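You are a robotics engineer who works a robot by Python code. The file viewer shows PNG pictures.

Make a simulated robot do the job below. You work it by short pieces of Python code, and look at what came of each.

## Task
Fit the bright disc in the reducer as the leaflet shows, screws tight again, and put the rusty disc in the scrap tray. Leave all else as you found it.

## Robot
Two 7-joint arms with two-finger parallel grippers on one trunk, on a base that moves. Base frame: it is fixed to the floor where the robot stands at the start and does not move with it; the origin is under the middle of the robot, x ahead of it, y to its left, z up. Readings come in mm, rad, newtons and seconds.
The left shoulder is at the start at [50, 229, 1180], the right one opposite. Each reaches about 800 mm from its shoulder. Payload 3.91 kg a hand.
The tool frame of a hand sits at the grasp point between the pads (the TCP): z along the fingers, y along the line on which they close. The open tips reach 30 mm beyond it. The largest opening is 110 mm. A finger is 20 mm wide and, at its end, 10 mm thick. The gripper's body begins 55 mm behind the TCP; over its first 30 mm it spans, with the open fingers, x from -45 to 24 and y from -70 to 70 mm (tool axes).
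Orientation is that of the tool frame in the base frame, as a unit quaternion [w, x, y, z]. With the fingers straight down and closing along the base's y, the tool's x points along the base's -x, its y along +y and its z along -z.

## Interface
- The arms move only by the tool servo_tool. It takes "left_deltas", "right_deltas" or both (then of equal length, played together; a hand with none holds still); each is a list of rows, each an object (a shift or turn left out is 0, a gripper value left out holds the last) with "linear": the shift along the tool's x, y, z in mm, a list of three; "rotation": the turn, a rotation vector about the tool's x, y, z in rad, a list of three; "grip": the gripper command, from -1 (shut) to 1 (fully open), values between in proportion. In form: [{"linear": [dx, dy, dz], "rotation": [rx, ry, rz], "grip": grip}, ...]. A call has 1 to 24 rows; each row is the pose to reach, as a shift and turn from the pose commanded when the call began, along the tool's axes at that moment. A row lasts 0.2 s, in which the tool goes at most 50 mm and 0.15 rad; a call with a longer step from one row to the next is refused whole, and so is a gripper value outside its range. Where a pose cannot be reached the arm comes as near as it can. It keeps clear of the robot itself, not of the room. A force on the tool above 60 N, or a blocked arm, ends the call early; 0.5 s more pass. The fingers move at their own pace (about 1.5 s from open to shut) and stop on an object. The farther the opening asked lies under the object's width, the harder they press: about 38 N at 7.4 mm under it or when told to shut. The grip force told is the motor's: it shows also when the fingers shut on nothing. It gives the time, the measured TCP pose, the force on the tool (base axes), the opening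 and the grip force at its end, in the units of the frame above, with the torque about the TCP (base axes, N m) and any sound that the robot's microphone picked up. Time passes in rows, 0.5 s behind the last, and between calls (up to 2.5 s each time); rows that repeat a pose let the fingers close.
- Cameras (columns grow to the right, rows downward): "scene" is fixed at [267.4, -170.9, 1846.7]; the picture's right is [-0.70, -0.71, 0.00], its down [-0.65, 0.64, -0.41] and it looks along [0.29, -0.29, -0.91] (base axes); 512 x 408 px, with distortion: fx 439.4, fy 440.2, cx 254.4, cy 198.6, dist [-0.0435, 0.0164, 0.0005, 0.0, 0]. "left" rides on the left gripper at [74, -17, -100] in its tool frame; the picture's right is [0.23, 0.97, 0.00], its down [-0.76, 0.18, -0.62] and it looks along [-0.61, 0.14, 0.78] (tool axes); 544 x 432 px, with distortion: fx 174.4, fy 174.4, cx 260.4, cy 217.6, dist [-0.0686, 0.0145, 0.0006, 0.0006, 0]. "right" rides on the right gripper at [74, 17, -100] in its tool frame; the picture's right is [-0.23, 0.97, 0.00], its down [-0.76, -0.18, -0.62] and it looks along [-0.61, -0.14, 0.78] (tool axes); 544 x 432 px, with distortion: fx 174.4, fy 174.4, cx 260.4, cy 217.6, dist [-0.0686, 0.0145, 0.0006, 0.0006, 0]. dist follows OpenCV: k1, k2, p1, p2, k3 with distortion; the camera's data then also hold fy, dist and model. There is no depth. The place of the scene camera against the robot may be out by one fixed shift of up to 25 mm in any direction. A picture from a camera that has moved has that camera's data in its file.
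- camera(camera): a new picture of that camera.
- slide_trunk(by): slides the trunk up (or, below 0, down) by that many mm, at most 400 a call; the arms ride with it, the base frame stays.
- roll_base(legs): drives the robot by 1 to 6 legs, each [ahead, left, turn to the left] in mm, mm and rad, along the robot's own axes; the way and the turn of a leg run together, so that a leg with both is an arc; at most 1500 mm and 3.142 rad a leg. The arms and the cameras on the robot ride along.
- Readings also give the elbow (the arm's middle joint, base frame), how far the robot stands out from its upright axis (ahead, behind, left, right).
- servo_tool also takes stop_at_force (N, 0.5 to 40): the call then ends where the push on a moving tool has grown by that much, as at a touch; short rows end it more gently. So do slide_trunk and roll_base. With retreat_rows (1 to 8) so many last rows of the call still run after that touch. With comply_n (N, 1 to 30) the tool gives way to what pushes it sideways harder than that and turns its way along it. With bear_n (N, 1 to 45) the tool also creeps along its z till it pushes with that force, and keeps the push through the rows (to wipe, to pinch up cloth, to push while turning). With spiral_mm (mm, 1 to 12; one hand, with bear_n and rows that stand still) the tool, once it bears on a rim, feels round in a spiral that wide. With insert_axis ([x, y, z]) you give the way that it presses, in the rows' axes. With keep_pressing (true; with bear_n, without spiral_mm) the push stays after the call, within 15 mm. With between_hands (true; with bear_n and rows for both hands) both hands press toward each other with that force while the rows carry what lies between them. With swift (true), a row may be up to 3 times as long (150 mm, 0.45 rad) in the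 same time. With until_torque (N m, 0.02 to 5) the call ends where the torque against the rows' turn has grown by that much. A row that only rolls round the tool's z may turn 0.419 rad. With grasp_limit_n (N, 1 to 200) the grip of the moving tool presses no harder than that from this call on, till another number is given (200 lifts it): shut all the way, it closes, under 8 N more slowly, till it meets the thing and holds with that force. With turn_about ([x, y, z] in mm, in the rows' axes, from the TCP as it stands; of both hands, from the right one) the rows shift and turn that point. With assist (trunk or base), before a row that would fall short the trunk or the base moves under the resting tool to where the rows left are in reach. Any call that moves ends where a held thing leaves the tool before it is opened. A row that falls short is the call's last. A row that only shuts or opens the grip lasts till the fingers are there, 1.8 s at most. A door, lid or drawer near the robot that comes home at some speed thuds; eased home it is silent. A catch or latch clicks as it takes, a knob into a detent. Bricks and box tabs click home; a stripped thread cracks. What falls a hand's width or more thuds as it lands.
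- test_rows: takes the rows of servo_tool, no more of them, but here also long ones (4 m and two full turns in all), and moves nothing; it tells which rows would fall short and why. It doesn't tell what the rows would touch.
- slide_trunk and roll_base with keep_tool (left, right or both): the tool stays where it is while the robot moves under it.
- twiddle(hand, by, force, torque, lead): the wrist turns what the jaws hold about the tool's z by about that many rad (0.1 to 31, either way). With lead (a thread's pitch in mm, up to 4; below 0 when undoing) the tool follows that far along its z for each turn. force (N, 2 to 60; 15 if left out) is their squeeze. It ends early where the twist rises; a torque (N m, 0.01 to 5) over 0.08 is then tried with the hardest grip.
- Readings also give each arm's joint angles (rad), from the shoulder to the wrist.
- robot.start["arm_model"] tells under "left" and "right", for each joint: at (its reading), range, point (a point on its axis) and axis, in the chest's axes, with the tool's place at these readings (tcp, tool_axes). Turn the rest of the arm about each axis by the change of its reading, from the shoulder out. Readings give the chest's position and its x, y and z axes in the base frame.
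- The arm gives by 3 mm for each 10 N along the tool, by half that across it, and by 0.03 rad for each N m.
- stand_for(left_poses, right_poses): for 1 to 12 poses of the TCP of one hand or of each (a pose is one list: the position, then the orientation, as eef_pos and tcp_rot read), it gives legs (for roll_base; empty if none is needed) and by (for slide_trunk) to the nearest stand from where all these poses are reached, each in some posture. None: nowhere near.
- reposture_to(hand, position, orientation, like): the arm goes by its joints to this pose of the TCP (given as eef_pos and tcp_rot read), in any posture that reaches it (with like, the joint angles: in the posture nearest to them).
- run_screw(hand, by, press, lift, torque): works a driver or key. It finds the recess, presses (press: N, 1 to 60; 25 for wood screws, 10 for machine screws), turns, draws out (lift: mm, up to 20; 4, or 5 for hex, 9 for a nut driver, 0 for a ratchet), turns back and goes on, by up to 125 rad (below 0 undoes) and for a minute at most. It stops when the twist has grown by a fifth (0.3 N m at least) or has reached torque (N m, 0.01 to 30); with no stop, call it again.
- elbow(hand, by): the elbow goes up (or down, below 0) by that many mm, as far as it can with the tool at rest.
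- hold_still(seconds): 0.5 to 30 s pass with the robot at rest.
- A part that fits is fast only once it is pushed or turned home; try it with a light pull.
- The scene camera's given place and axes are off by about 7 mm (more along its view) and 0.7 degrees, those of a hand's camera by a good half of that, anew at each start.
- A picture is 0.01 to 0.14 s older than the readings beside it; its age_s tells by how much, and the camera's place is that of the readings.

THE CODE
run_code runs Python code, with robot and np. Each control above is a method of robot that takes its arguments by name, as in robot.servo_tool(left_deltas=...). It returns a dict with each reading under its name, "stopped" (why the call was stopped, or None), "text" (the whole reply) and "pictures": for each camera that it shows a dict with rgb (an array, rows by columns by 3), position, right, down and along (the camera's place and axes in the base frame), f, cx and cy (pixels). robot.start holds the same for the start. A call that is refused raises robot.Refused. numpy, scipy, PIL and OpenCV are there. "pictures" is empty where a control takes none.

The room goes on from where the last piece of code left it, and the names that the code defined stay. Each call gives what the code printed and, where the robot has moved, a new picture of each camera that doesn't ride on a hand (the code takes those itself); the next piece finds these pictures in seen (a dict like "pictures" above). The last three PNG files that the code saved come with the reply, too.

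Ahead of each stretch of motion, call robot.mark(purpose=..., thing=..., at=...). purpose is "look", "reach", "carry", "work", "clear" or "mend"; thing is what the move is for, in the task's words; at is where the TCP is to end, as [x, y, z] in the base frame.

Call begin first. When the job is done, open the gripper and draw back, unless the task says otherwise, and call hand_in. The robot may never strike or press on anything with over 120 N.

Request:
begin()

```text
The code runs in /workdir/runs/start0.
t: 0.0
left_eef_pos: [415.9, -33.0, 1048.5]
left_tcp_rot: [-0.001, 0.0, 1.0, 0.0]
left_force: [-1.3, -0.8, 0.3]
left_moment: [-0.01, 0.0, 0.0]
left_width: 110.1
left_gripper_force: 0.1
left_joint angles: [1.71, 0.166, -1.552, 1.6, 1.709, -1.609, 1.438]
left_elbow: [356.9, 261.2, 1224.7]
right_eef_pos: [277.2, -372.6, 1071.4]
right_tcp_rot: [0.0, 0.0, 1.0, 0.0]
right_force: [0.0, 0.2, 0.3]
right_moment: [0.04, -0.02, -0.01]
right_width: 110.2
right_gripper_force: 0.1
right_joint angles: [0.719, 1.791, -0.482, 2.314, -1.281, 1.639, -2.513]
right_elbow: [24.3, -537.6, 1238.7]
trunk travel left (down, up): [-400.0, 103.0]
robot x, y, heading: [-1.5, -2.0, 0.002]
stands out: [460.0, 295.0, 311.0, 602.0]
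chest position: [0.1, 0.6, 1179.5]
chest axes: [[1.0, 0.0, 0.0], [0.0, 1.0, 0.0], [0.0, 0.0, 1.0]]
at 0 s; pictures: scene
```

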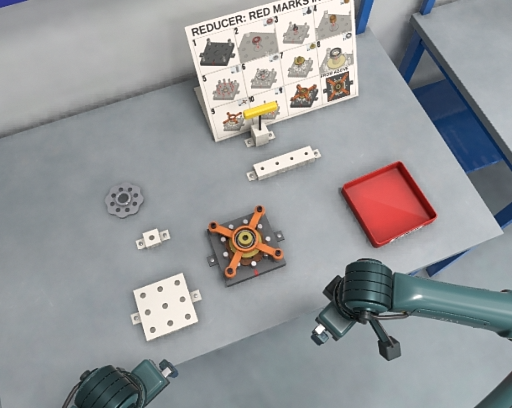

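```python
from PIL import Image
import numpy as np, cv2, json
print(robot.start.keys())
print(robot.start['arm_model'])
def save(p,name,scale=2,crop=None):
    im=Image.fromarray(np.asarray(p['rgb']).astype(np.uint8))
    if crop: im=im.crop(crop)
    im=im.resize((int(im.width*scale),int(im.height*scale)),Image.LANCZOS)
    im.save(name)
P={}
for c in ['scene','left','right']:
    r=robot.camera(camera=c)
    P[c]=r['pictures'][c]
    print(c,{k:v for k,v in P[c].items() if k!='rgb'})
save(P['scene'],'scene.png',3)
save(P['left'],'left.png',2)
save(P['right'],'right.png',2)
```

```text
dict_keys(['stopped', 'text', 't', 'left_eef_pos', 'left_tcp_rot', 'left_force', 'left_moment', 'left_width', 'left_gripper_force', 'left_joint angles', 'left_elbow', 'right_eef_pos', 'right_tcp_rot', 'right_force', 'right_moment', 'right_width', 'right_gripper_force', 'right_joint angles', 'right_elbow', 'trunk travel left (down, up)', 'robot x, y, heading', 'stands out', 'chest position', 'chest axes', 'pictures', 'arm_model'])
{'left': {'at': [1.71007, 0.16616, -1.55142, 1.60029, 1.70938, -1.60884, 1.43885], 'range': [[-1.15192, 2.96706], [-0.40143, 2.56563], [-2.56563, 2.56563], [0.03491, 2.51327], [-2.86234, 2.86234], [-2.00713, 2.00713], [-3.00197, 3.00197]], 'point': [[50.0, 164.6, 0.0], [50.0, 229.0, 0.0], [140.8, 244.4, 12.7], [356.0, 260.5, 43.3], [388.3, 168.2, 49.7], [415.2, -33.9, 57.5], [415.2, -33.9, 2.5]], 'axis': [[0.0, -1.0, 0.0], [-0.1388, 0.0, 0.9903], [-0.9767, -0.1653, -0.1369], [0.1419, -0.0192, -0.9897], [-0.1321, 0.9905, -0.0381], [-0.9912, -0.1322, 0.0001], [0.0, 0.0001, 1.0]], 'slides': [False, False, False, False, False, False, False], 'tcp': [415.2, -33.9, -132.5], 'tool_axes': [[-1.0, -0.0007, 0.0], [-0.0007, 1.0, -0.0001], [0.0, -0.0001, -1.0]]}, 'right': {'at':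 [0.71908, 1.79018, -0.48154, 2.31413, -1.28055, 1.63956, -2.51327], 'range': [[-1.15192, 2.96706], [-0.40143, 2.56563], [-2.56563, 2.56563], [0.03491, 2.51327], [-2.86234, 2.86234], [-2.00713, 2.00713], [-3.00197, 3.00197]], 'point': [[50.0, -164.6, 0.0], [50.0, -229.0, 0.0], [36.7, -319.8, 15.2], [24.9, -533.6, 55.6], [113.3, -493.0, 67.9], [278.0, -373.4, 81.9], [277.9, -373.4, 26.9]], 'axis': [[0.0, -1.0, 0.0], [-0.7524, 0.0, -0.6587], [-0.1433, -0.976, 0.1637], [-0.2213, 0.1928, 0.9559], [0.8071, 0.5864, 0.0686], [-0.5877, 0.809, 0.0001], [-0.0002, 0.0, -1.0]], 'slides': [False, False, False, False, False, False, False], 'tcp': [277.9, -373.4, -108.1], 'tool_axes': [[-1.0, 0.0, 0.0002], [0.0, 1.0, 0.0], [-0.0002, 0.0, -1.0]]}}
scene {'position': array([ 267.4, -170.9, 1846.7]), 'right': array([-0.7017, -0.7124,  0.    ]), 'down': array([-0.649 ,  0.6393, -0.4124]), 'along': array([ 0.2938, -0.2894, -0.911 ]), 'f': 439.4, 'cx': 254.4, 'cy': 198.6, 'fy': 440.2, 'dist': array([-0.0435,  0.0164,  0.0005,  0.    ,  0.    ]), 'model': 'radial', 'age_s': 0.127}
left {'position': array([ 341. ,  -52.7, 1147.1]), 'right': array([-2.278e-01,  9.737e-01, -6.000e-04]), 'down': array([0.7609, 0.1784, 0.6239]), 'along': array([ 0.6075,  0.1416, -0.7816]), 'f': 174.4, 'cx': 260.4, 'cy': 217.6, 'fy': 174.4, 'dist': array([-0.0686,  0.0145,  0.0006,  0.0006,  0.    ]), 'model': 'radial', 'age_s': 0.105}
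right {'position': array([ 204.9, -356.7, 1170.5]), 'right': array([2.264e-01, 9.740e-01, 4.000e-04]), 'down': array([ 0.7618, -0.1774,  0.6231]), 'along': array([ 0.6069, -0.1407, -0.7822]), 'f': 174.4, 'cx': 260.4, 'cy': 217.6, 'fy': 174.4, 'dist': array([-0.0686,  0.0145,  0.0006,  0.0006,  0.    ]), 'model': 'radial', 'age_s': 0.099}
at 0 s; pictures: scene.png, left.png, right.png
```

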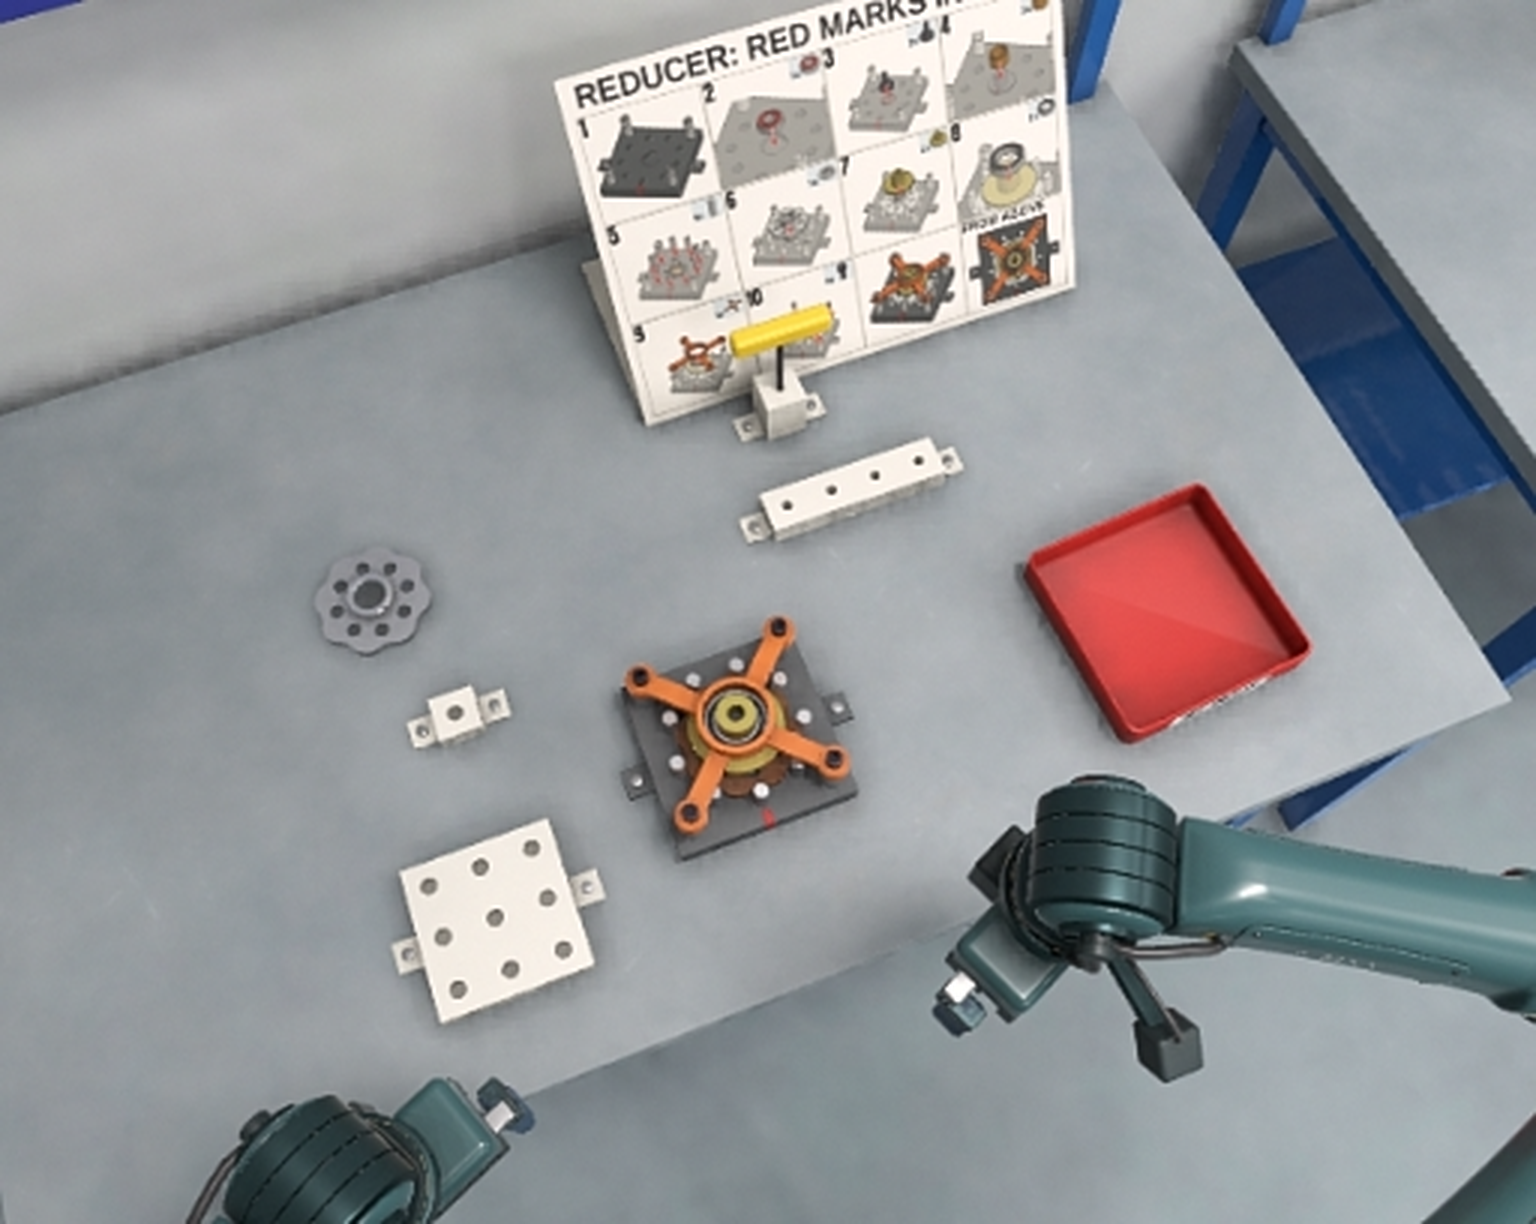

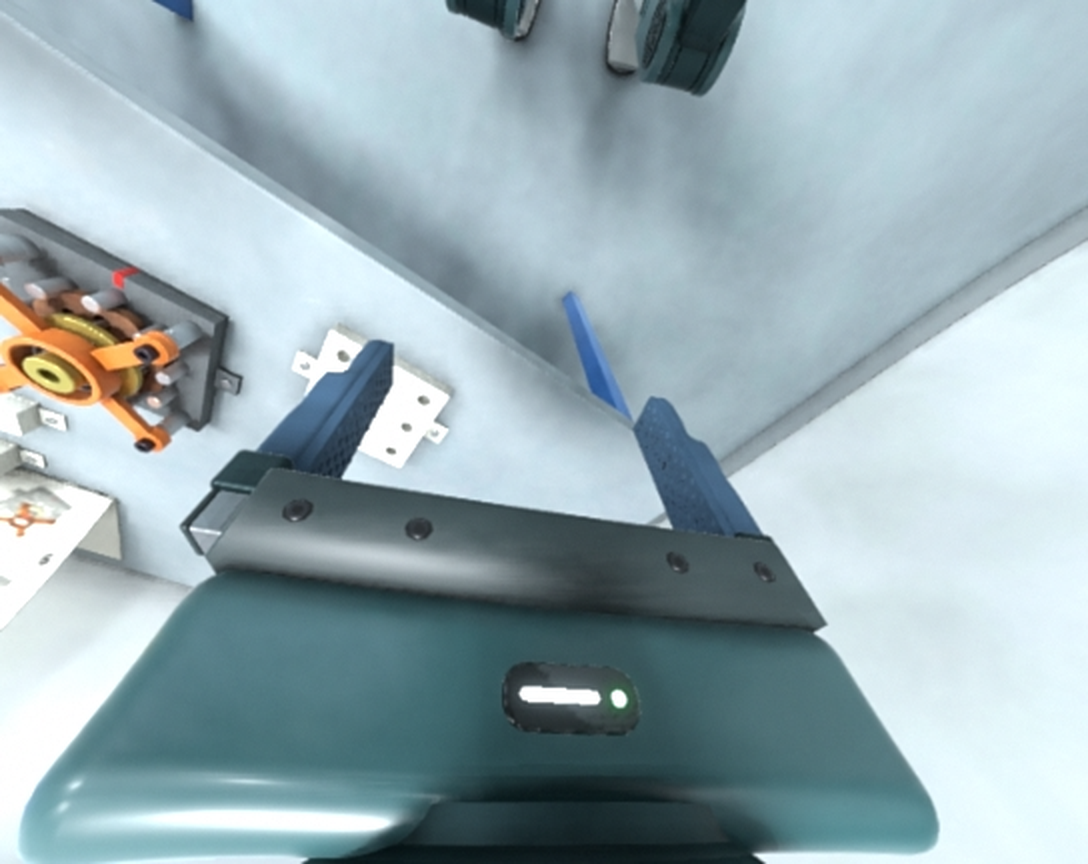

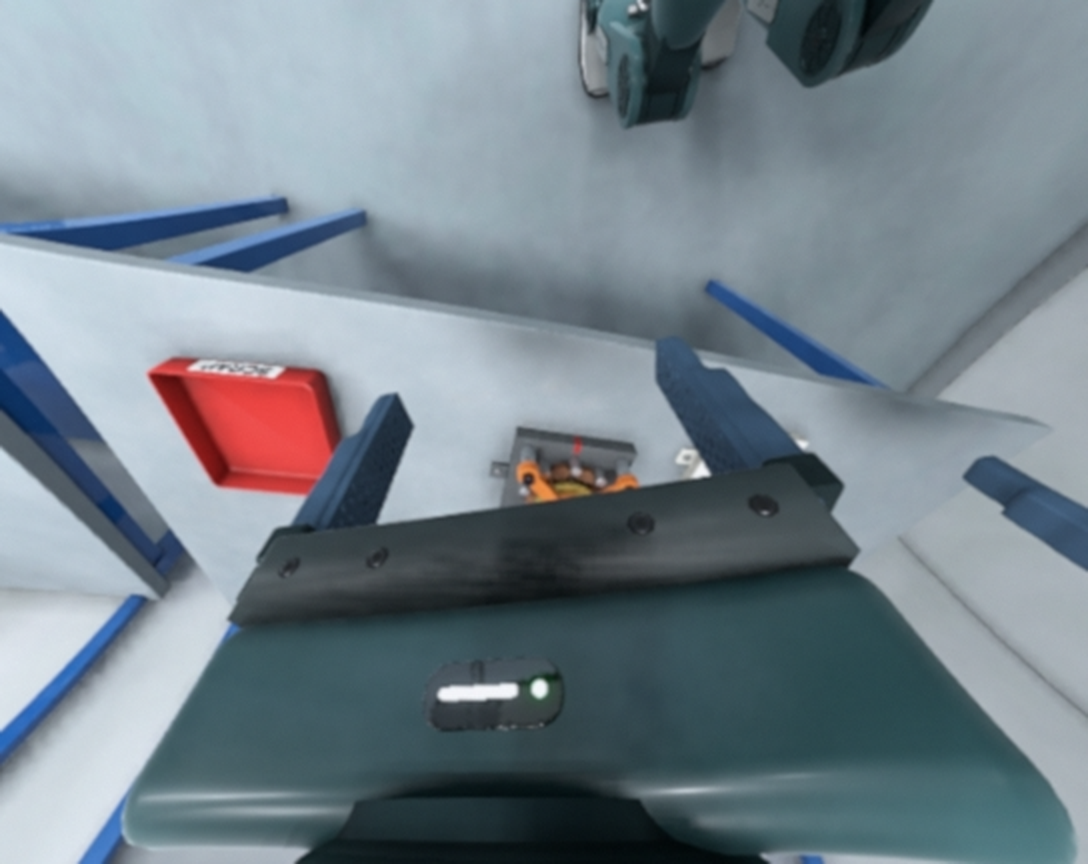

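```python
save(P['scene'],'a.png',7,(180,0,370,150))
save(P['scene'],'b.png',10,(195,190,300,300))
save(P['left'],'c.png',7,(0,90,140,320))
```

```text
at 0 s; pictures: a.png, b.png, c.png
```

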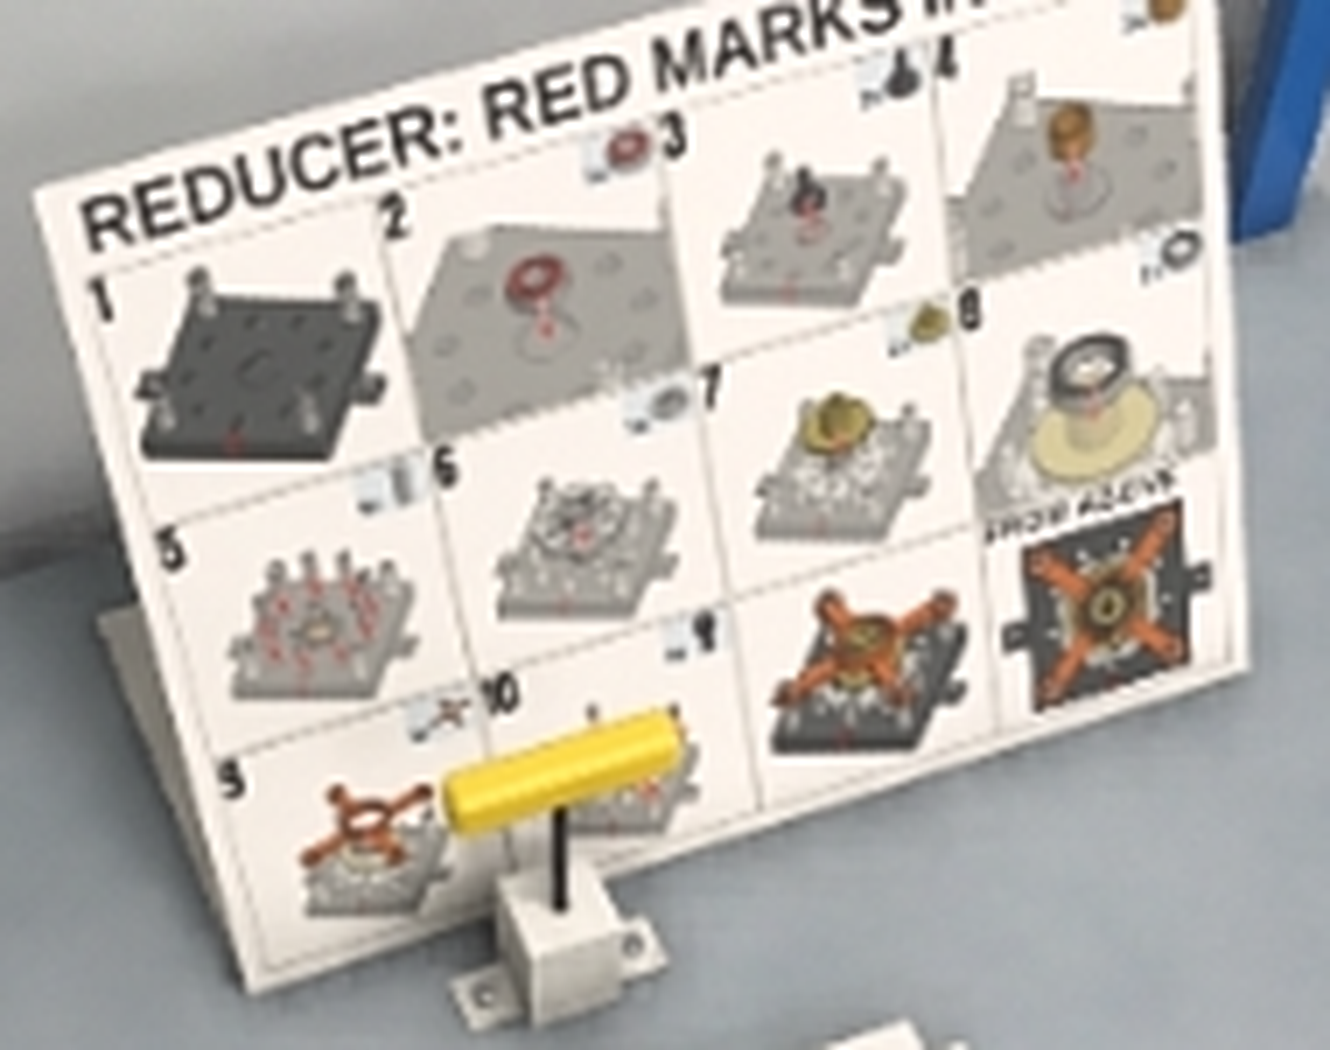

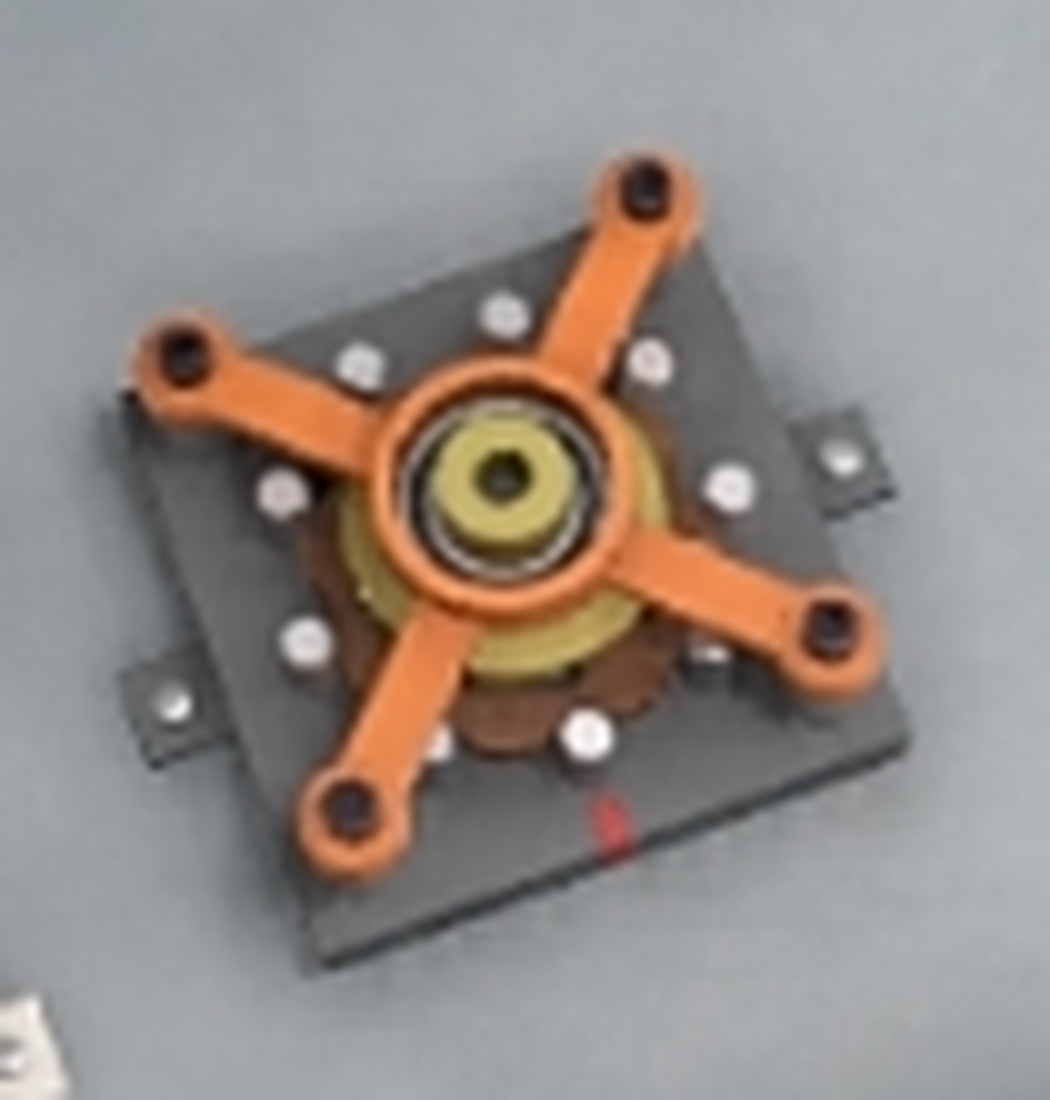

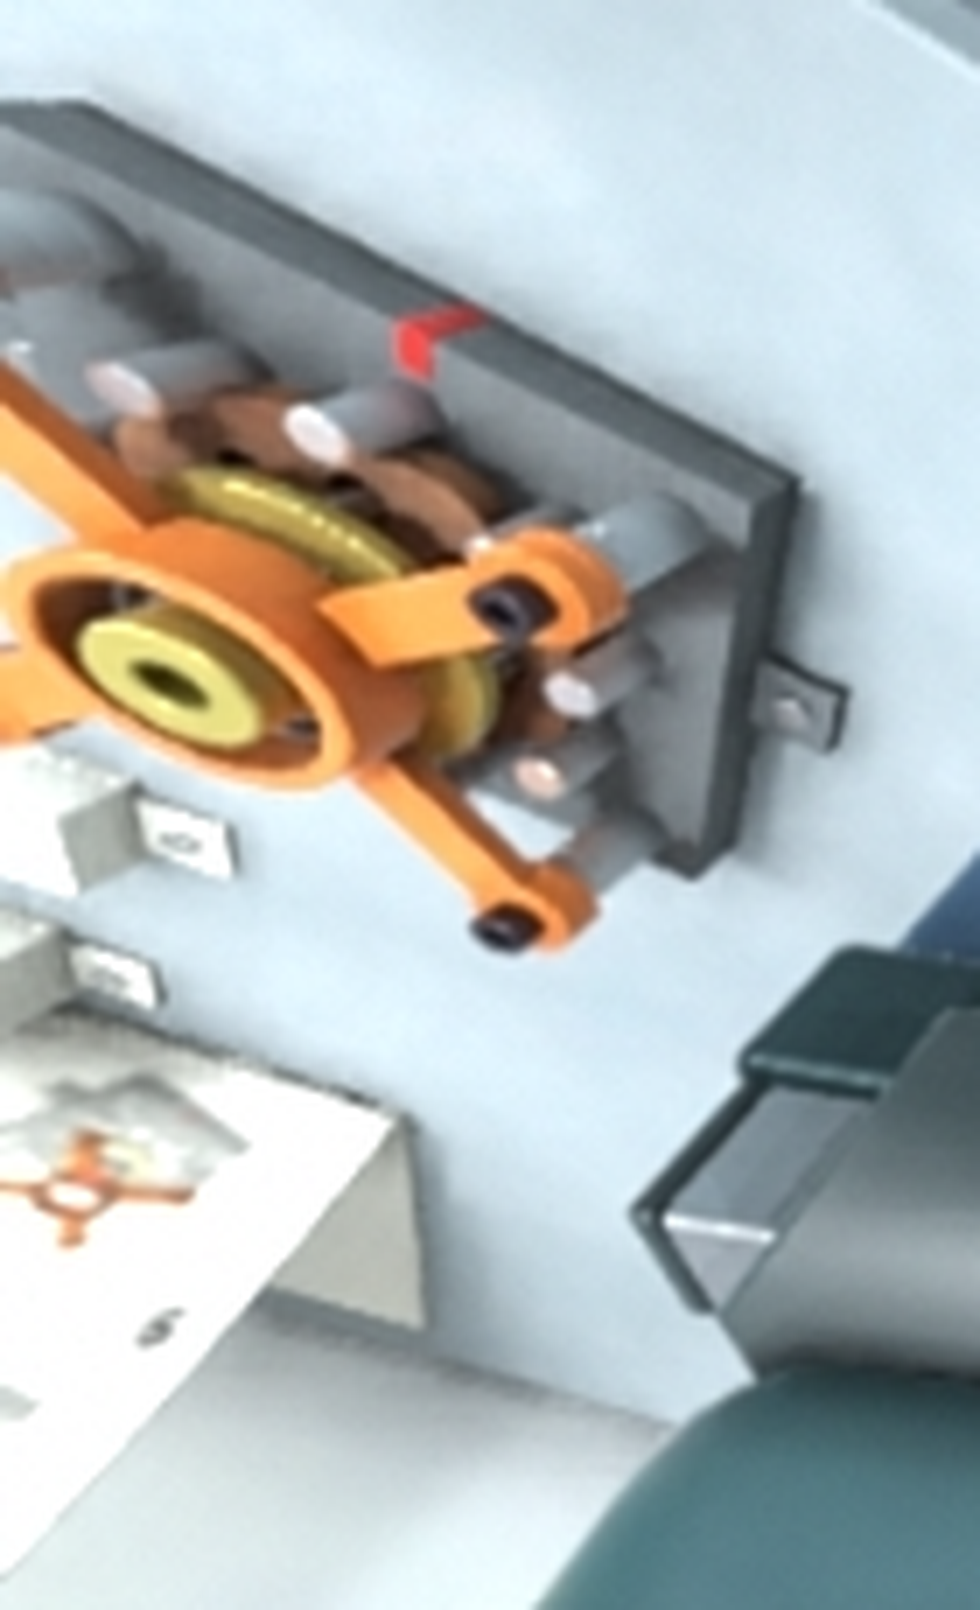

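```python
from scipy.spatial.transform import Rotation as Rot
from scipy.optimize import least_squares
np.set_printoptions(precision=2,suppress=True,linewidth=150)
def K(p): return np.array([[p['f'],0,p['cx']],[0,p['fy'],p['cy']],[0,0,1.]])
def Rc(p):
    M=np.array([p['right'],p['down'],p['along']],float)
    U,S,Vt=np.linalg.svd(M); return U@Vt
def ray(p,uv):
    x=cv2.undistortPointsIter(np.array([[uv]],float),K(p),np.array(p['dist'],float),None,None,(3,100,1e-10))[0,0]
    d=Rc(p).T@np.array([x[0],x[1],1.]); return d/np.linalg.norm(d)
def onz(p,uv,z):
    d=ray(p,uv); o=np.array(p['position'],float); return o+d*(z-o[2])/d[2]
def proj(p,X):
    X=np.atleast_2d(np.array(X,float)); c=(X-np.array(p['position']))@Rc(p).T
    x=c[:,0]/c[:,2]; y=c[:,1]/c[:,2]; k1,k2,p1,p2,k3=p['dist']; r2=x*x+y*y
    s=1+k1*r2+k2*r2**2+k3*r2**3
    xd=x*s+2*p1*x*y+p2*(r2+2*x*x); yd=y*s+p1*(r2+2*y*y)+2*p2*x*y
    return np.stack([p['f']*xd+p['cx'],p['fy']*yd+p['cy']],1)
def tri(obs):
    A=np.zeros((3,3)); b=np.zeros(3)
    for p,uv in obs:
        d=ray(p,uv); M=np.eye(3)-np.outer(d,d); A+=M; b+=M@np.array(p['position'])
    X=np.linalg.solve(A,b)
    return X,[float(np.round(np.linalg.norm(np.cross(X-np.array(p['position']),ray(p,uv))),1)) for p,uv in obs]
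S=P['scene'];L=P['left'];Rr=P['right']
def cs(x,y,x0,y0,s): return (x0+x/s-0.5,y0+y/s-0.5)
b=lambda x,y: cs(x,y,195,190,10); c=lambda x,y: cs(x,y,0,90,7)
for n,u,v in [('hub',b(505,478),c(170,682)),('scrFL',b(350,808),c(503,605)),('scrBL',b(183,352),c(497,930)),('pin0',b(587,735),c(315,432)),('earL',b(173,703),c(790,712)),('cornerFL',b(318,962),c(785,485))]:
    print(n,*tri([(S,u),(L,v)]))
save(S,'a.png',14,(95,170,180,260))
```

```text
hub [ 521.68 -377.12  929.92] [11.5, 11.5]
scrFL [ 491.9  -303.15  923.14] [10.3, 10.3]
scrBL [ 593.27 -346.79  923.85] [10.0, 10.0]
pin0 [ 474.93 -357.28  894.68] [11.3, 11.3]
earL [ 551.25 -298.16  866.26] [10.4, 10.4]
cornerFL [ 484.98 -282.85  862.33] [10.0, 10.0]
at 0 s; pictures: a.png
```

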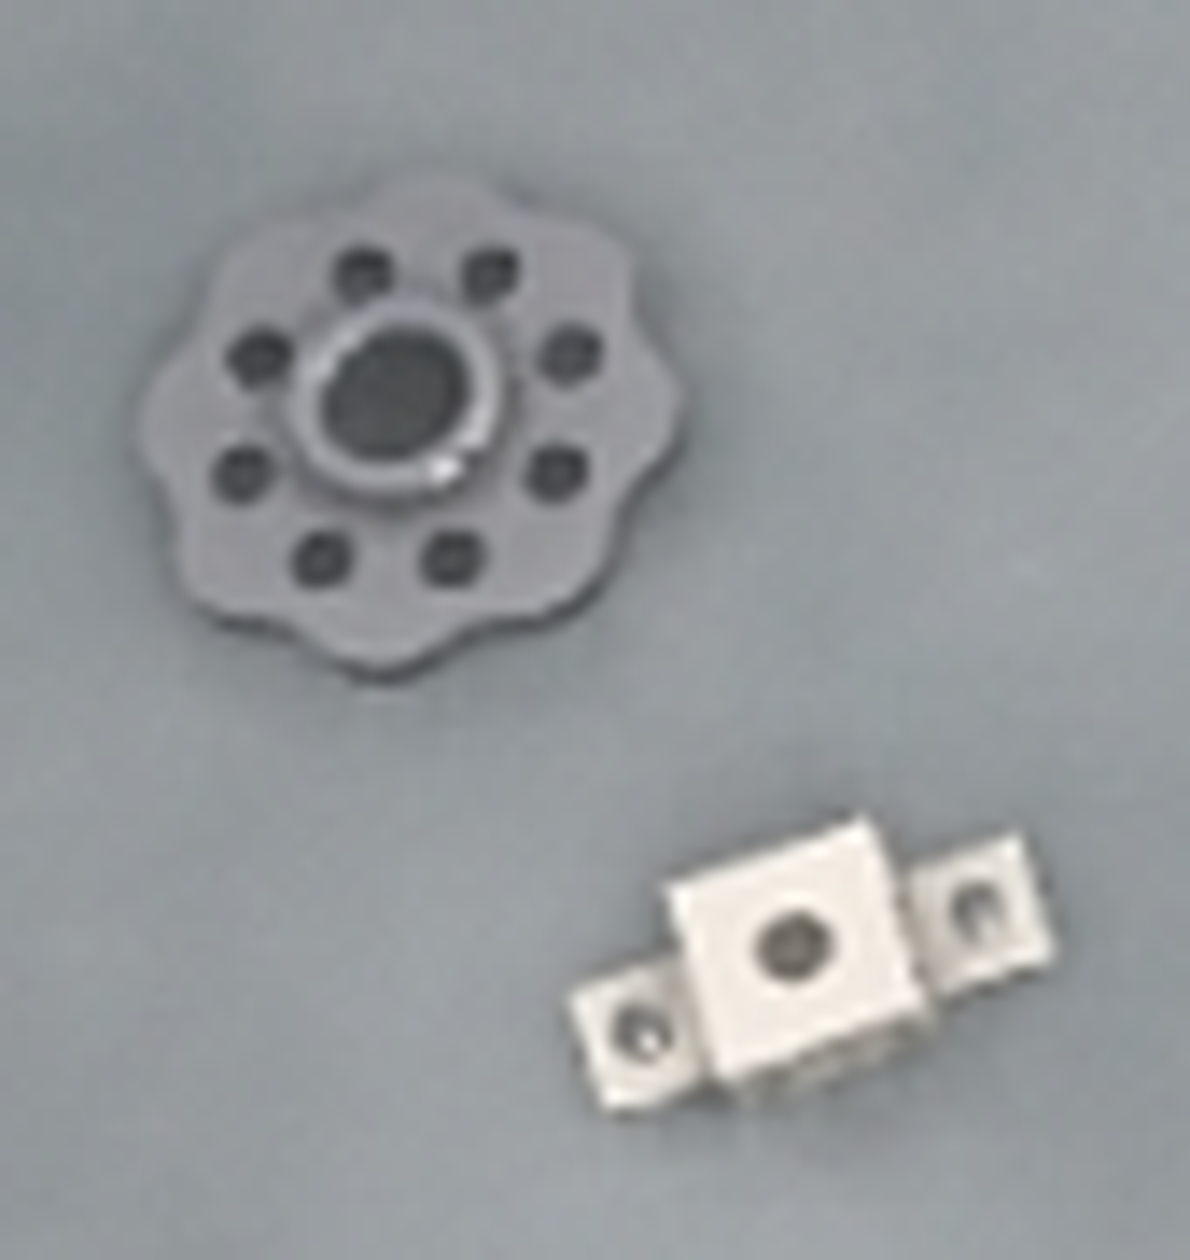

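```python
save(Rr,'a.png',6,(60,165,200,260))
save(Rr,'b.png',8,(235,200,375,265))
save(L,'c.png',10,(135,150,235,245))
```

```text
at 0 s; pictures: a.png, b.png, c.png
```

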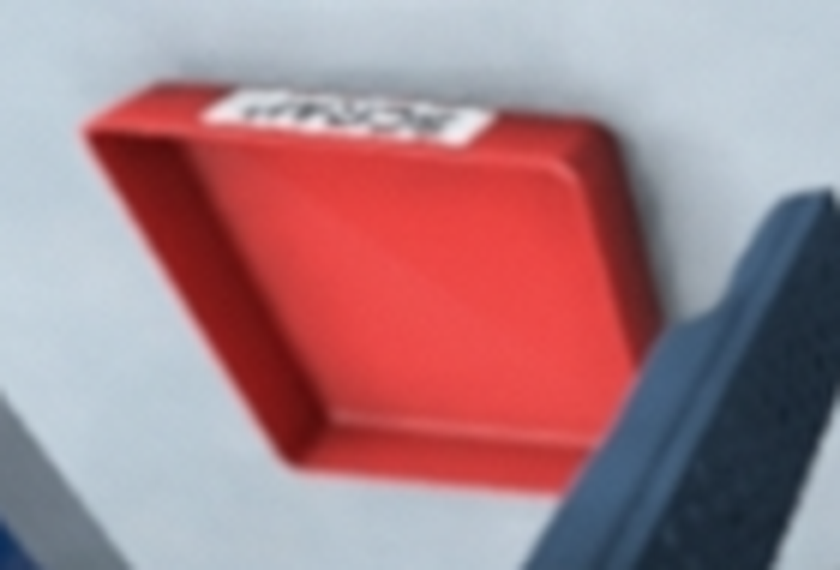

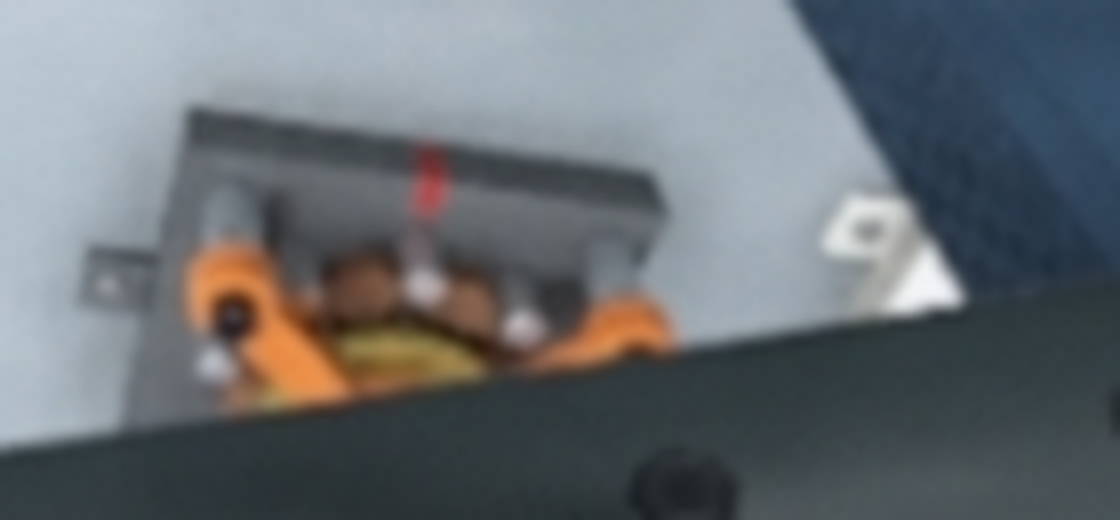

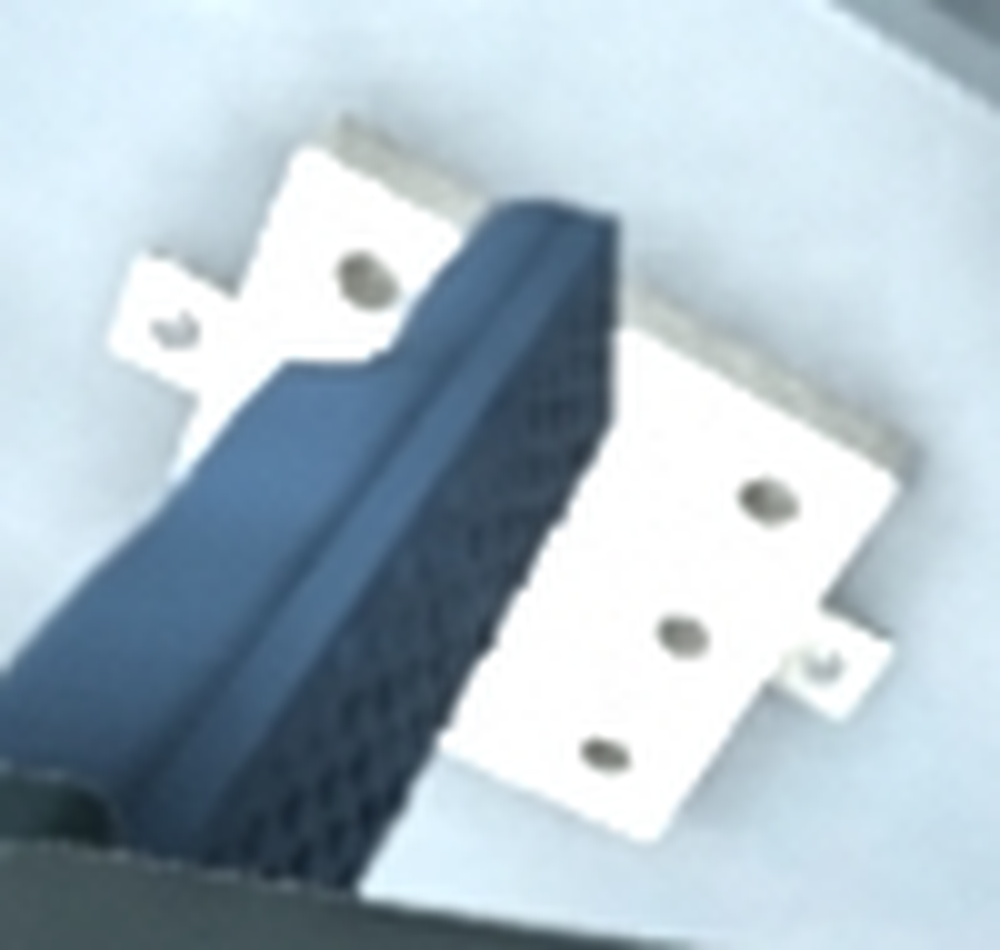

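```python
save(S,'d.png',10,(120,262,212,350))
save(S,'e.png',8,(330,150,450,260))
save(S,'f.png',10,(230,90,330,190))
```

```text
at 0 s; pictures: d.png, e.png, f.png
```

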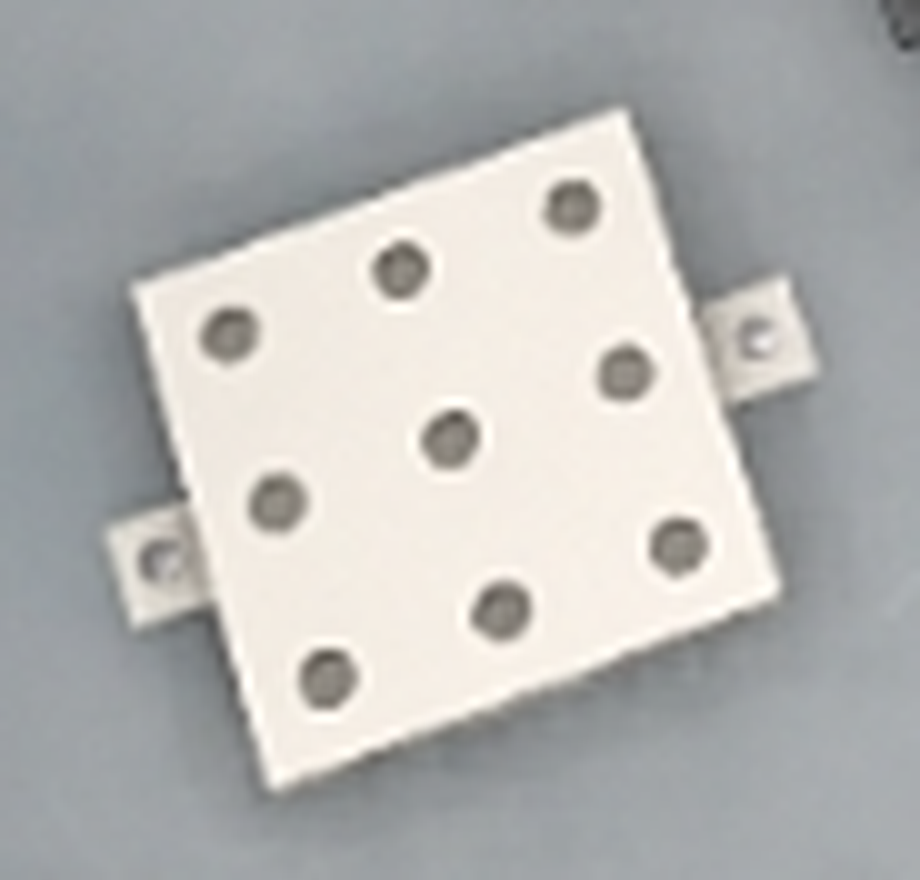

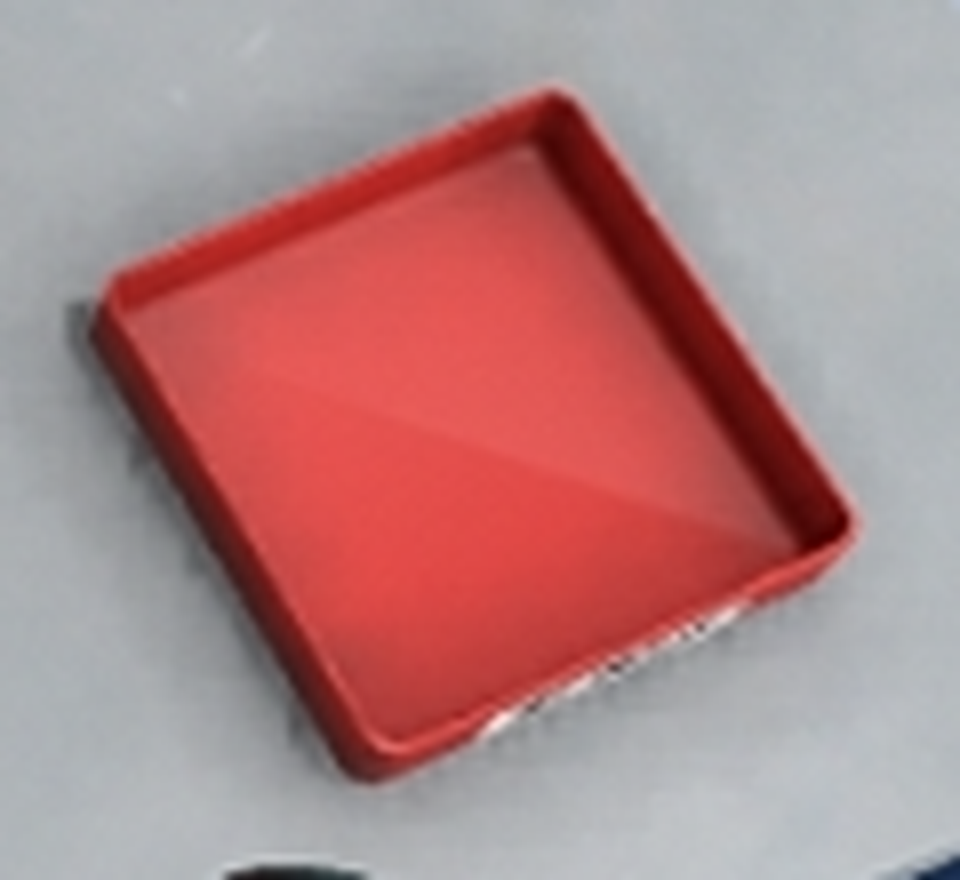

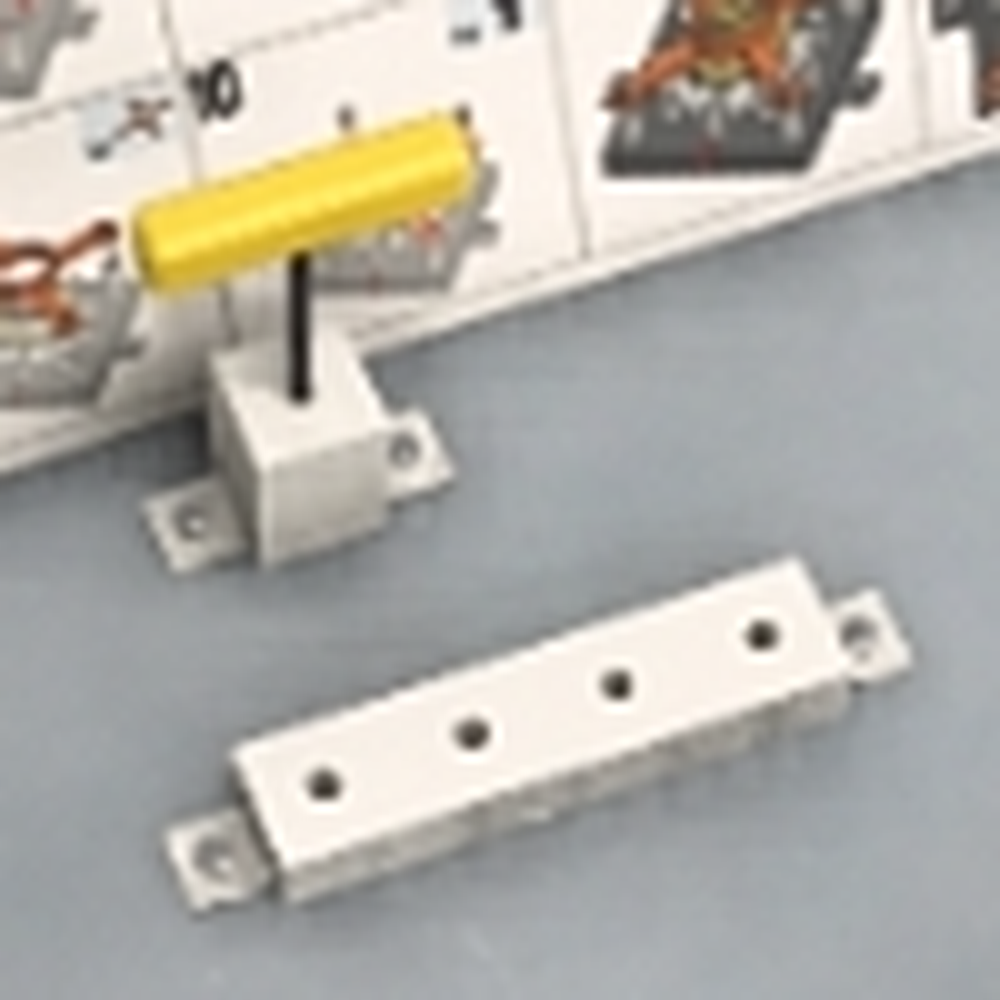

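```python
rb=lambda x,y: cs(x,y,235,200,8); ra=lambda x,y: cs(x,y,60,165,6); lc=lambda x,y: cs(x,y,135,150,10)
sd=lambda x,y: cs(x,y,120,262,10); se=lambda x,y: cs(x,y,330,150,8); sf=lambda x,y: cs(x,y,230,90,10)
pts={
'hub':{'S':b(505,478),'L':c(170,682)},
'scrFL':{'S':b(350,808),'L':c(503,605)},
'scrBL':{'S':b(183,352),'L':c(497,930)},
'scrFR':{'S':b(829,626),'R':rb(232,320)},
'pin0':{'S':b(587,735),'L':c(315,432),'R':rb(424,288)},
'pinL1':{'S':b(428,741),'R':rb(522,327)},
'pinL2':{'S':b(305,642),'L':c(568,692)},
'pinL3':{'S':b(282,493),'L':c(537,777)},
'pinR2':{'S':b(730,488),'R':rb(213,365)},
'earL':{'S':b(173,703),'L':c(790,712)},
'earR':{'S':b(843,457),'R':rb(108,286)},
'red':{'S':b(618,845),'L':c(415,330),'R':rb(432,180)},
'h9FR':{'S':sd(678,546),'L':lc(367,280)},
'h9FL':{'S':sd(327,678),'L':lc(768,500)},
'h9ML':{'S':sd(277,502),'L':lc(683,636)},
'h9BL':{'S':sd(229,334),'L':lc(605,754)},
'h9earR':{'S':sd(759,338),'L':lc(176,328),'R':rb(868,231)},
'h9earL':{'S':sd(163,562),'L':lc(822,664)},
'trayFR':{'S':se(858,525),'R':ra(85,130)},
'trayBR':{'S':se(560,87),'R':ra(290,468)},
'trayFL':{'S':se(388,750),'R':ra(572,170)},
'stripEarL':{'S':sf(215,860),'L':c(180,842)},
'keyEarL':{'S':sf(194,522),'L':c(112,975)},
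}
def adj(p,v):
    q=dict(p); q['position']=np.array(p['position'])+v[:3]; M=Rc(p)@Rot.from_rotvec(v[3:6]).as_matrix().T
    q['right'],q['down'],q['along']=M; return q
C0={'S':S,'L':L,'R':Rr}; names=list(pts)
X0=np.array([tri([(C0[k],u) for k,u in pts[n].items()])[0] for n in names])
def res(x):
    C={k:adj(C0[k],x[6*i:6*i+6]) for i,k in enumerate('SLR')}
    X=x[18:].reshape(-1,3); r=[]
    for n,Xn in zip(names,X):
        for k,u in pts[n].items(): r+=list((proj(C[k],Xn)[0]-u)/0.4)
    r+=list(x[:3]/15)+list(x[3:6]/0.008)+list(x[6:9]/2.5)+list(x[9:12]/0.005)+list(x[12:15]/2.5)+list(x[15:18]/0.005)
    g=dict(zip(names,X))
    for grp in (['earL','earR','h9earR','h9earL','stripEarL','keyEarL'],['h9FR','h9FL','h9ML','h9BL'],['trayFR','trayBR','trayFL'],['scrFL','scrBL','scrFR'],['pin0','pinL1','pinL2','pinL3','pinR2']):
        z=np.array([g[n][2] for n in grp]); r+=list((z-z.mean())/0.5)
    return np.array(r)
sol=least_squares(res,np.r_[np.zeros(18),X0.ravel()],loss='soft_l1',x_scale='jac')
print(sol.cost); x=sol.x
for i in range(3): print(x[6*i:6*i+3],np.degrees(x[6*i+3:6*i+6]))
G=dict(zip(names,x[18:].reshape(-1,3)))
for n in names: print(n,G[n])
Sadj=x[:6].copy(); S1=adj(S,Sadj)
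```

```text
7.771131695970627
[13.   -3.08 -6.55] [ 0.15 -0.5   0.5 ]
[ 0.42  0.03 -1.61] [ 0.05 -0.   -0.32]
[-0.72  0.05  1.91] [-0.09  0.01  0.14]
hub [ 534.58 -380.13  924.62]
scrFL [ 504.94 -306.58  916.15]
scrBL [ 608.45 -351.32  916.26]
scrFR [ 461.87 -409.54  916.15]
pin0 [ 487.   -359.49  889.67]
pinL1 [ 510.63 -333.36  889.54]
pinL2 [ 546.54 -329.4   889.64]
pinL3 [ 576.66 -349.25  889.6 ]
pinR2 [ 505.94 -423.99  889.55]
earL [ 568.29 -303.79  852.76]
earR [ 501.63 -457.93  852.58]
red [ 469.23 -351.59  866.  ]
h9FR [ 507.22 -177.96  863.14]
h9FL [ 538.71 -104.61  863.14]
h9ML [ 575.89 -120.18  863.13]
h9BL [ 612.41 -135.94  863.15]
h9earR [ 531.82 -220.59  852.53]
h9earL [586.1  -93.11 852.54]
trayFR [ 269.24 -753.63  880.65]
trayBR [ 422.92 -808.04  880.64]
trayFL [ 323.08 -598.34  880.64]
stripEarL [ 663.57 -521.58  852.69]
keyEarL [ 739.18 -586.26  852.42]
at 0 s; pictures: none, as the robot has not moved
```

```python
d=G['earL']-G['earR']; TH=np.arctan2(d[1],d[0])-np.pi/2; print(np.degrees(TH))
Cn=(G['earL']+G['earR'])/2; Cn[2]=0
U=np.array([np.cos(TH),np.sin(TH),0]);V=np.array([-np.sin(TH),np.cos(TH),0])
def T(X): X=np.array(X); return np.array([(X-Cn)@U,(X-Cn)@V,X[2]])
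for n in names: print(n,T(G[n]))
sg=lambda x,y: cs(x,y,95,170,14)
print('disc',T(onz(S1,sg(408,418),858)),'dischub',T(onz(S1,sg(395,395),868)))
print('block',T(onz(S1,sg(793,945),865)))
for u in [(323,785),(471,735),(616,686),(761,636)]: print('strip',T(onz(S1,sf(*u),870)))
print('stripEarR',T(onz(S1,sf(858,636),852.6)),'keyEarR',T(onz(S1,sf(404,452),852.6)))
for z in [880,890,900]: print('keyhole',T(onz(S1,sf(301,398),z)))
for z in [940,950,960,970,980]: print('handle',T(onz(S1,sf(305,200),z)),T(onz(S1,sf(145,250),z)),T(onz(S1,sf(468,155),z)))
print('table edge',T(onz(S1,(176,364),850)),T(onz(S1,(502,233),850)),T(onz(S1,(320,308),850)))
print('leaf bottom',T(onz(S1,(215.5,141),850)),T(onz(S1,(358,95),850)))
print('robot',T([0,0,0]))
```

```text
-23.387196696565447
hub [ -0.64   0.52 924.62]
scrFL [-57.04  56.26 916.15]
scrBL [ 55.73  56.28 916.26]
scrFR [-55.7  -55.34 916.15]
pin0 [-52.5    0.57 889.67]
pinL1 [-41.19  33.93 889.54]
pinL2 [ -9.8   51.82 889.64]
pinL3 [ 25.72  45.56 889.6 ]
pinR2 [ -9.52 -51.11 889.55]
earL [ -0.    83.97 852.76]
earR [ -0.   -83.97 852.58]
red [-71.95   0.77 866.  ]
h9FR [-106.01  175.21  863.14]
h9FL [-106.21  255.04  863.14]
h9ML [-65.91 255.5  863.13]
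h9BL [-26.13 255.54 863.15]
h9earR [-66.5  145.85 852.53]
h9earL [-67.28 284.4  852.54]
trayFR [ -95.93 -447.62  880.65]
trayBR [  66.73 -436.56  880.64]
trayFL [-108.15 -283.72  880.64]
stripEarL [173.9  -78.11 852.69]
keyEarL [ 268.97 -107.47  852.42]
disc [221.35 240.13 858.  ] dischub [221.04 239.69 868.  ]
block [ 98.77 201.02 865.  ]
strip [ 175.  -107.9  870. ]
strip [ 175.02 -147.91  870.  ]
strip [ 175.06 -187.54  870.  ]
strip [ 175.38 -227.73  870.  ]
stripEarR [ 175.22 -256.94  852.6 ] keyEarR [ 269.6  -167.52  852.6 ]
keyhole [ 278.26 -141.53  880.  ]
keyhole [ 272.08 -139.13  890.  ]
keyhole [ 265.89 -136.73  900.  ]
handle [ 295.38 -148.99  940.  ] [ 295.55 -106.65  940.  ] [ 293.56 -191.97  940.  ]
handle [ 288.6  -146.35  950.  ] [ 288.76 -104.48  950.  ] [ 286.79 -188.85  950.  ]
handle [ 281.81 -143.71  960.  ] [ 281.97 -102.31  960.  ] [ 280.02 -185.73  960.  ]
handle [ 275.02 -141.07  970.  ] [ 275.18 -100.13  970.  ] [ 273.25 -182.61  970.  ]
handle [ 268.23 -138.43  980.  ] [268.39 -97.96 980.  ] [ 266.48 -179.49  980.  ]
table edge [-190.84  228.7   850.  ] [-186.48 -589.46  850.  ] [-191.24 -105.96  850.  ]
leaf bottom [304.39 -26.85 850.  ] [ 305.07 -445.61  850.  ]
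robot [-642.19  137.22    0.  ]
at 0 s; pictures: none, as the robot has not moved
```

```python
import time
def W(u,v,z): return Cn+U*u+V*v+np.array([0,0,z])
def Rdown(yaw):  # yaw in table frame, deg
    return Rot.from_euler('z',TH+np.radians(yaw))*Rot.from_matrix(np.diag([-1.,1,-1]))
def q(R): x=R.as_quat(); return [float(x[3]),float(x[0]),float(x[1]),float(x[2])]
def Rq(w): return Rot.from_quat([w[1],w[2],w[3],w[0]])
def pose(u,v,z,yaw): return [float(a) for a in W(u,v,z)]+q(Rdown(yaw))
for nm,kw in [('key+90',dict(right_poses=[pose(269,-137,990,90),pose(269,-137,1050,90)])),
              ('key-90',dict(right_poses=[pose(269,-137,990,-90),pose(269,-137,1050,-90)])),
              ('disc',dict(left_poses=[pose(221,240,892,0)])),
              ('all',dict(right_poses=[pose(269,-137,990,90),pose(269,-137,1050,90),pose(175,-108,900,0),pose(175,-228,900,0),pose(56,56,1040,0),pose(-56,-56,940,0),pose(-20,-365,900,0)],left_poses=[pose(221,240,892,0),pose(0,0,900,0)]))]:
    r=robot.stand_for(**kw); print(nm,r['text'])
for p,uv in [(L,(258,20)),(L,(312,37)),(L,(350,47)),(Rr,(325,63)),(Rr,(298,48)),(Rr,(410,42))]: print(onz(p,uv,0),onz(p,uv,100))
for p,uv in [(Rr,(142,100)),(Rr,(181,107)),(Rr,(355,143)),(L,(285,147))]: print('leg',T(onz(p,uv,0)))
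```

```text
key+90 legs: [[150.0, -225.0, 0.0], [0.0, 0.0, 0.524]]
by: 0.0
key-90 legs: [[150.0, -225.0, 0.0], [0.0, 0.0, 0.524]]
by: 0.0
disc legs: [[225.0, -225.0, 0.0], [0.0, 0.0, -0.524]]
by: -100.0
all legs: None
by: None
[ 104.52 -120.8     0.  ] [ 125.14 -114.86  100.  ]
[100.33 142.87   0.  ] [121.31 125.82 100.  ]
[ 87.57 338.51   0.  ] [109.67 304.4  100.  ]
[187.46  -7.84   0.  ] [188.95 -37.64 100.  ]
[  98.46 -138.93    0.  ] [ 107.55 -157.53  100.  ]
[191.26 411.     0.  ] [192.42 345.41 100.  ]
leg [-130.62 -773.14    0.  ]
leg [-127.44 -547.68    0.  ]
leg [-121.07  556.06    0.  ]
leg [-132.52  550.13    0.  ]
at 0 s; pictures: scene
```

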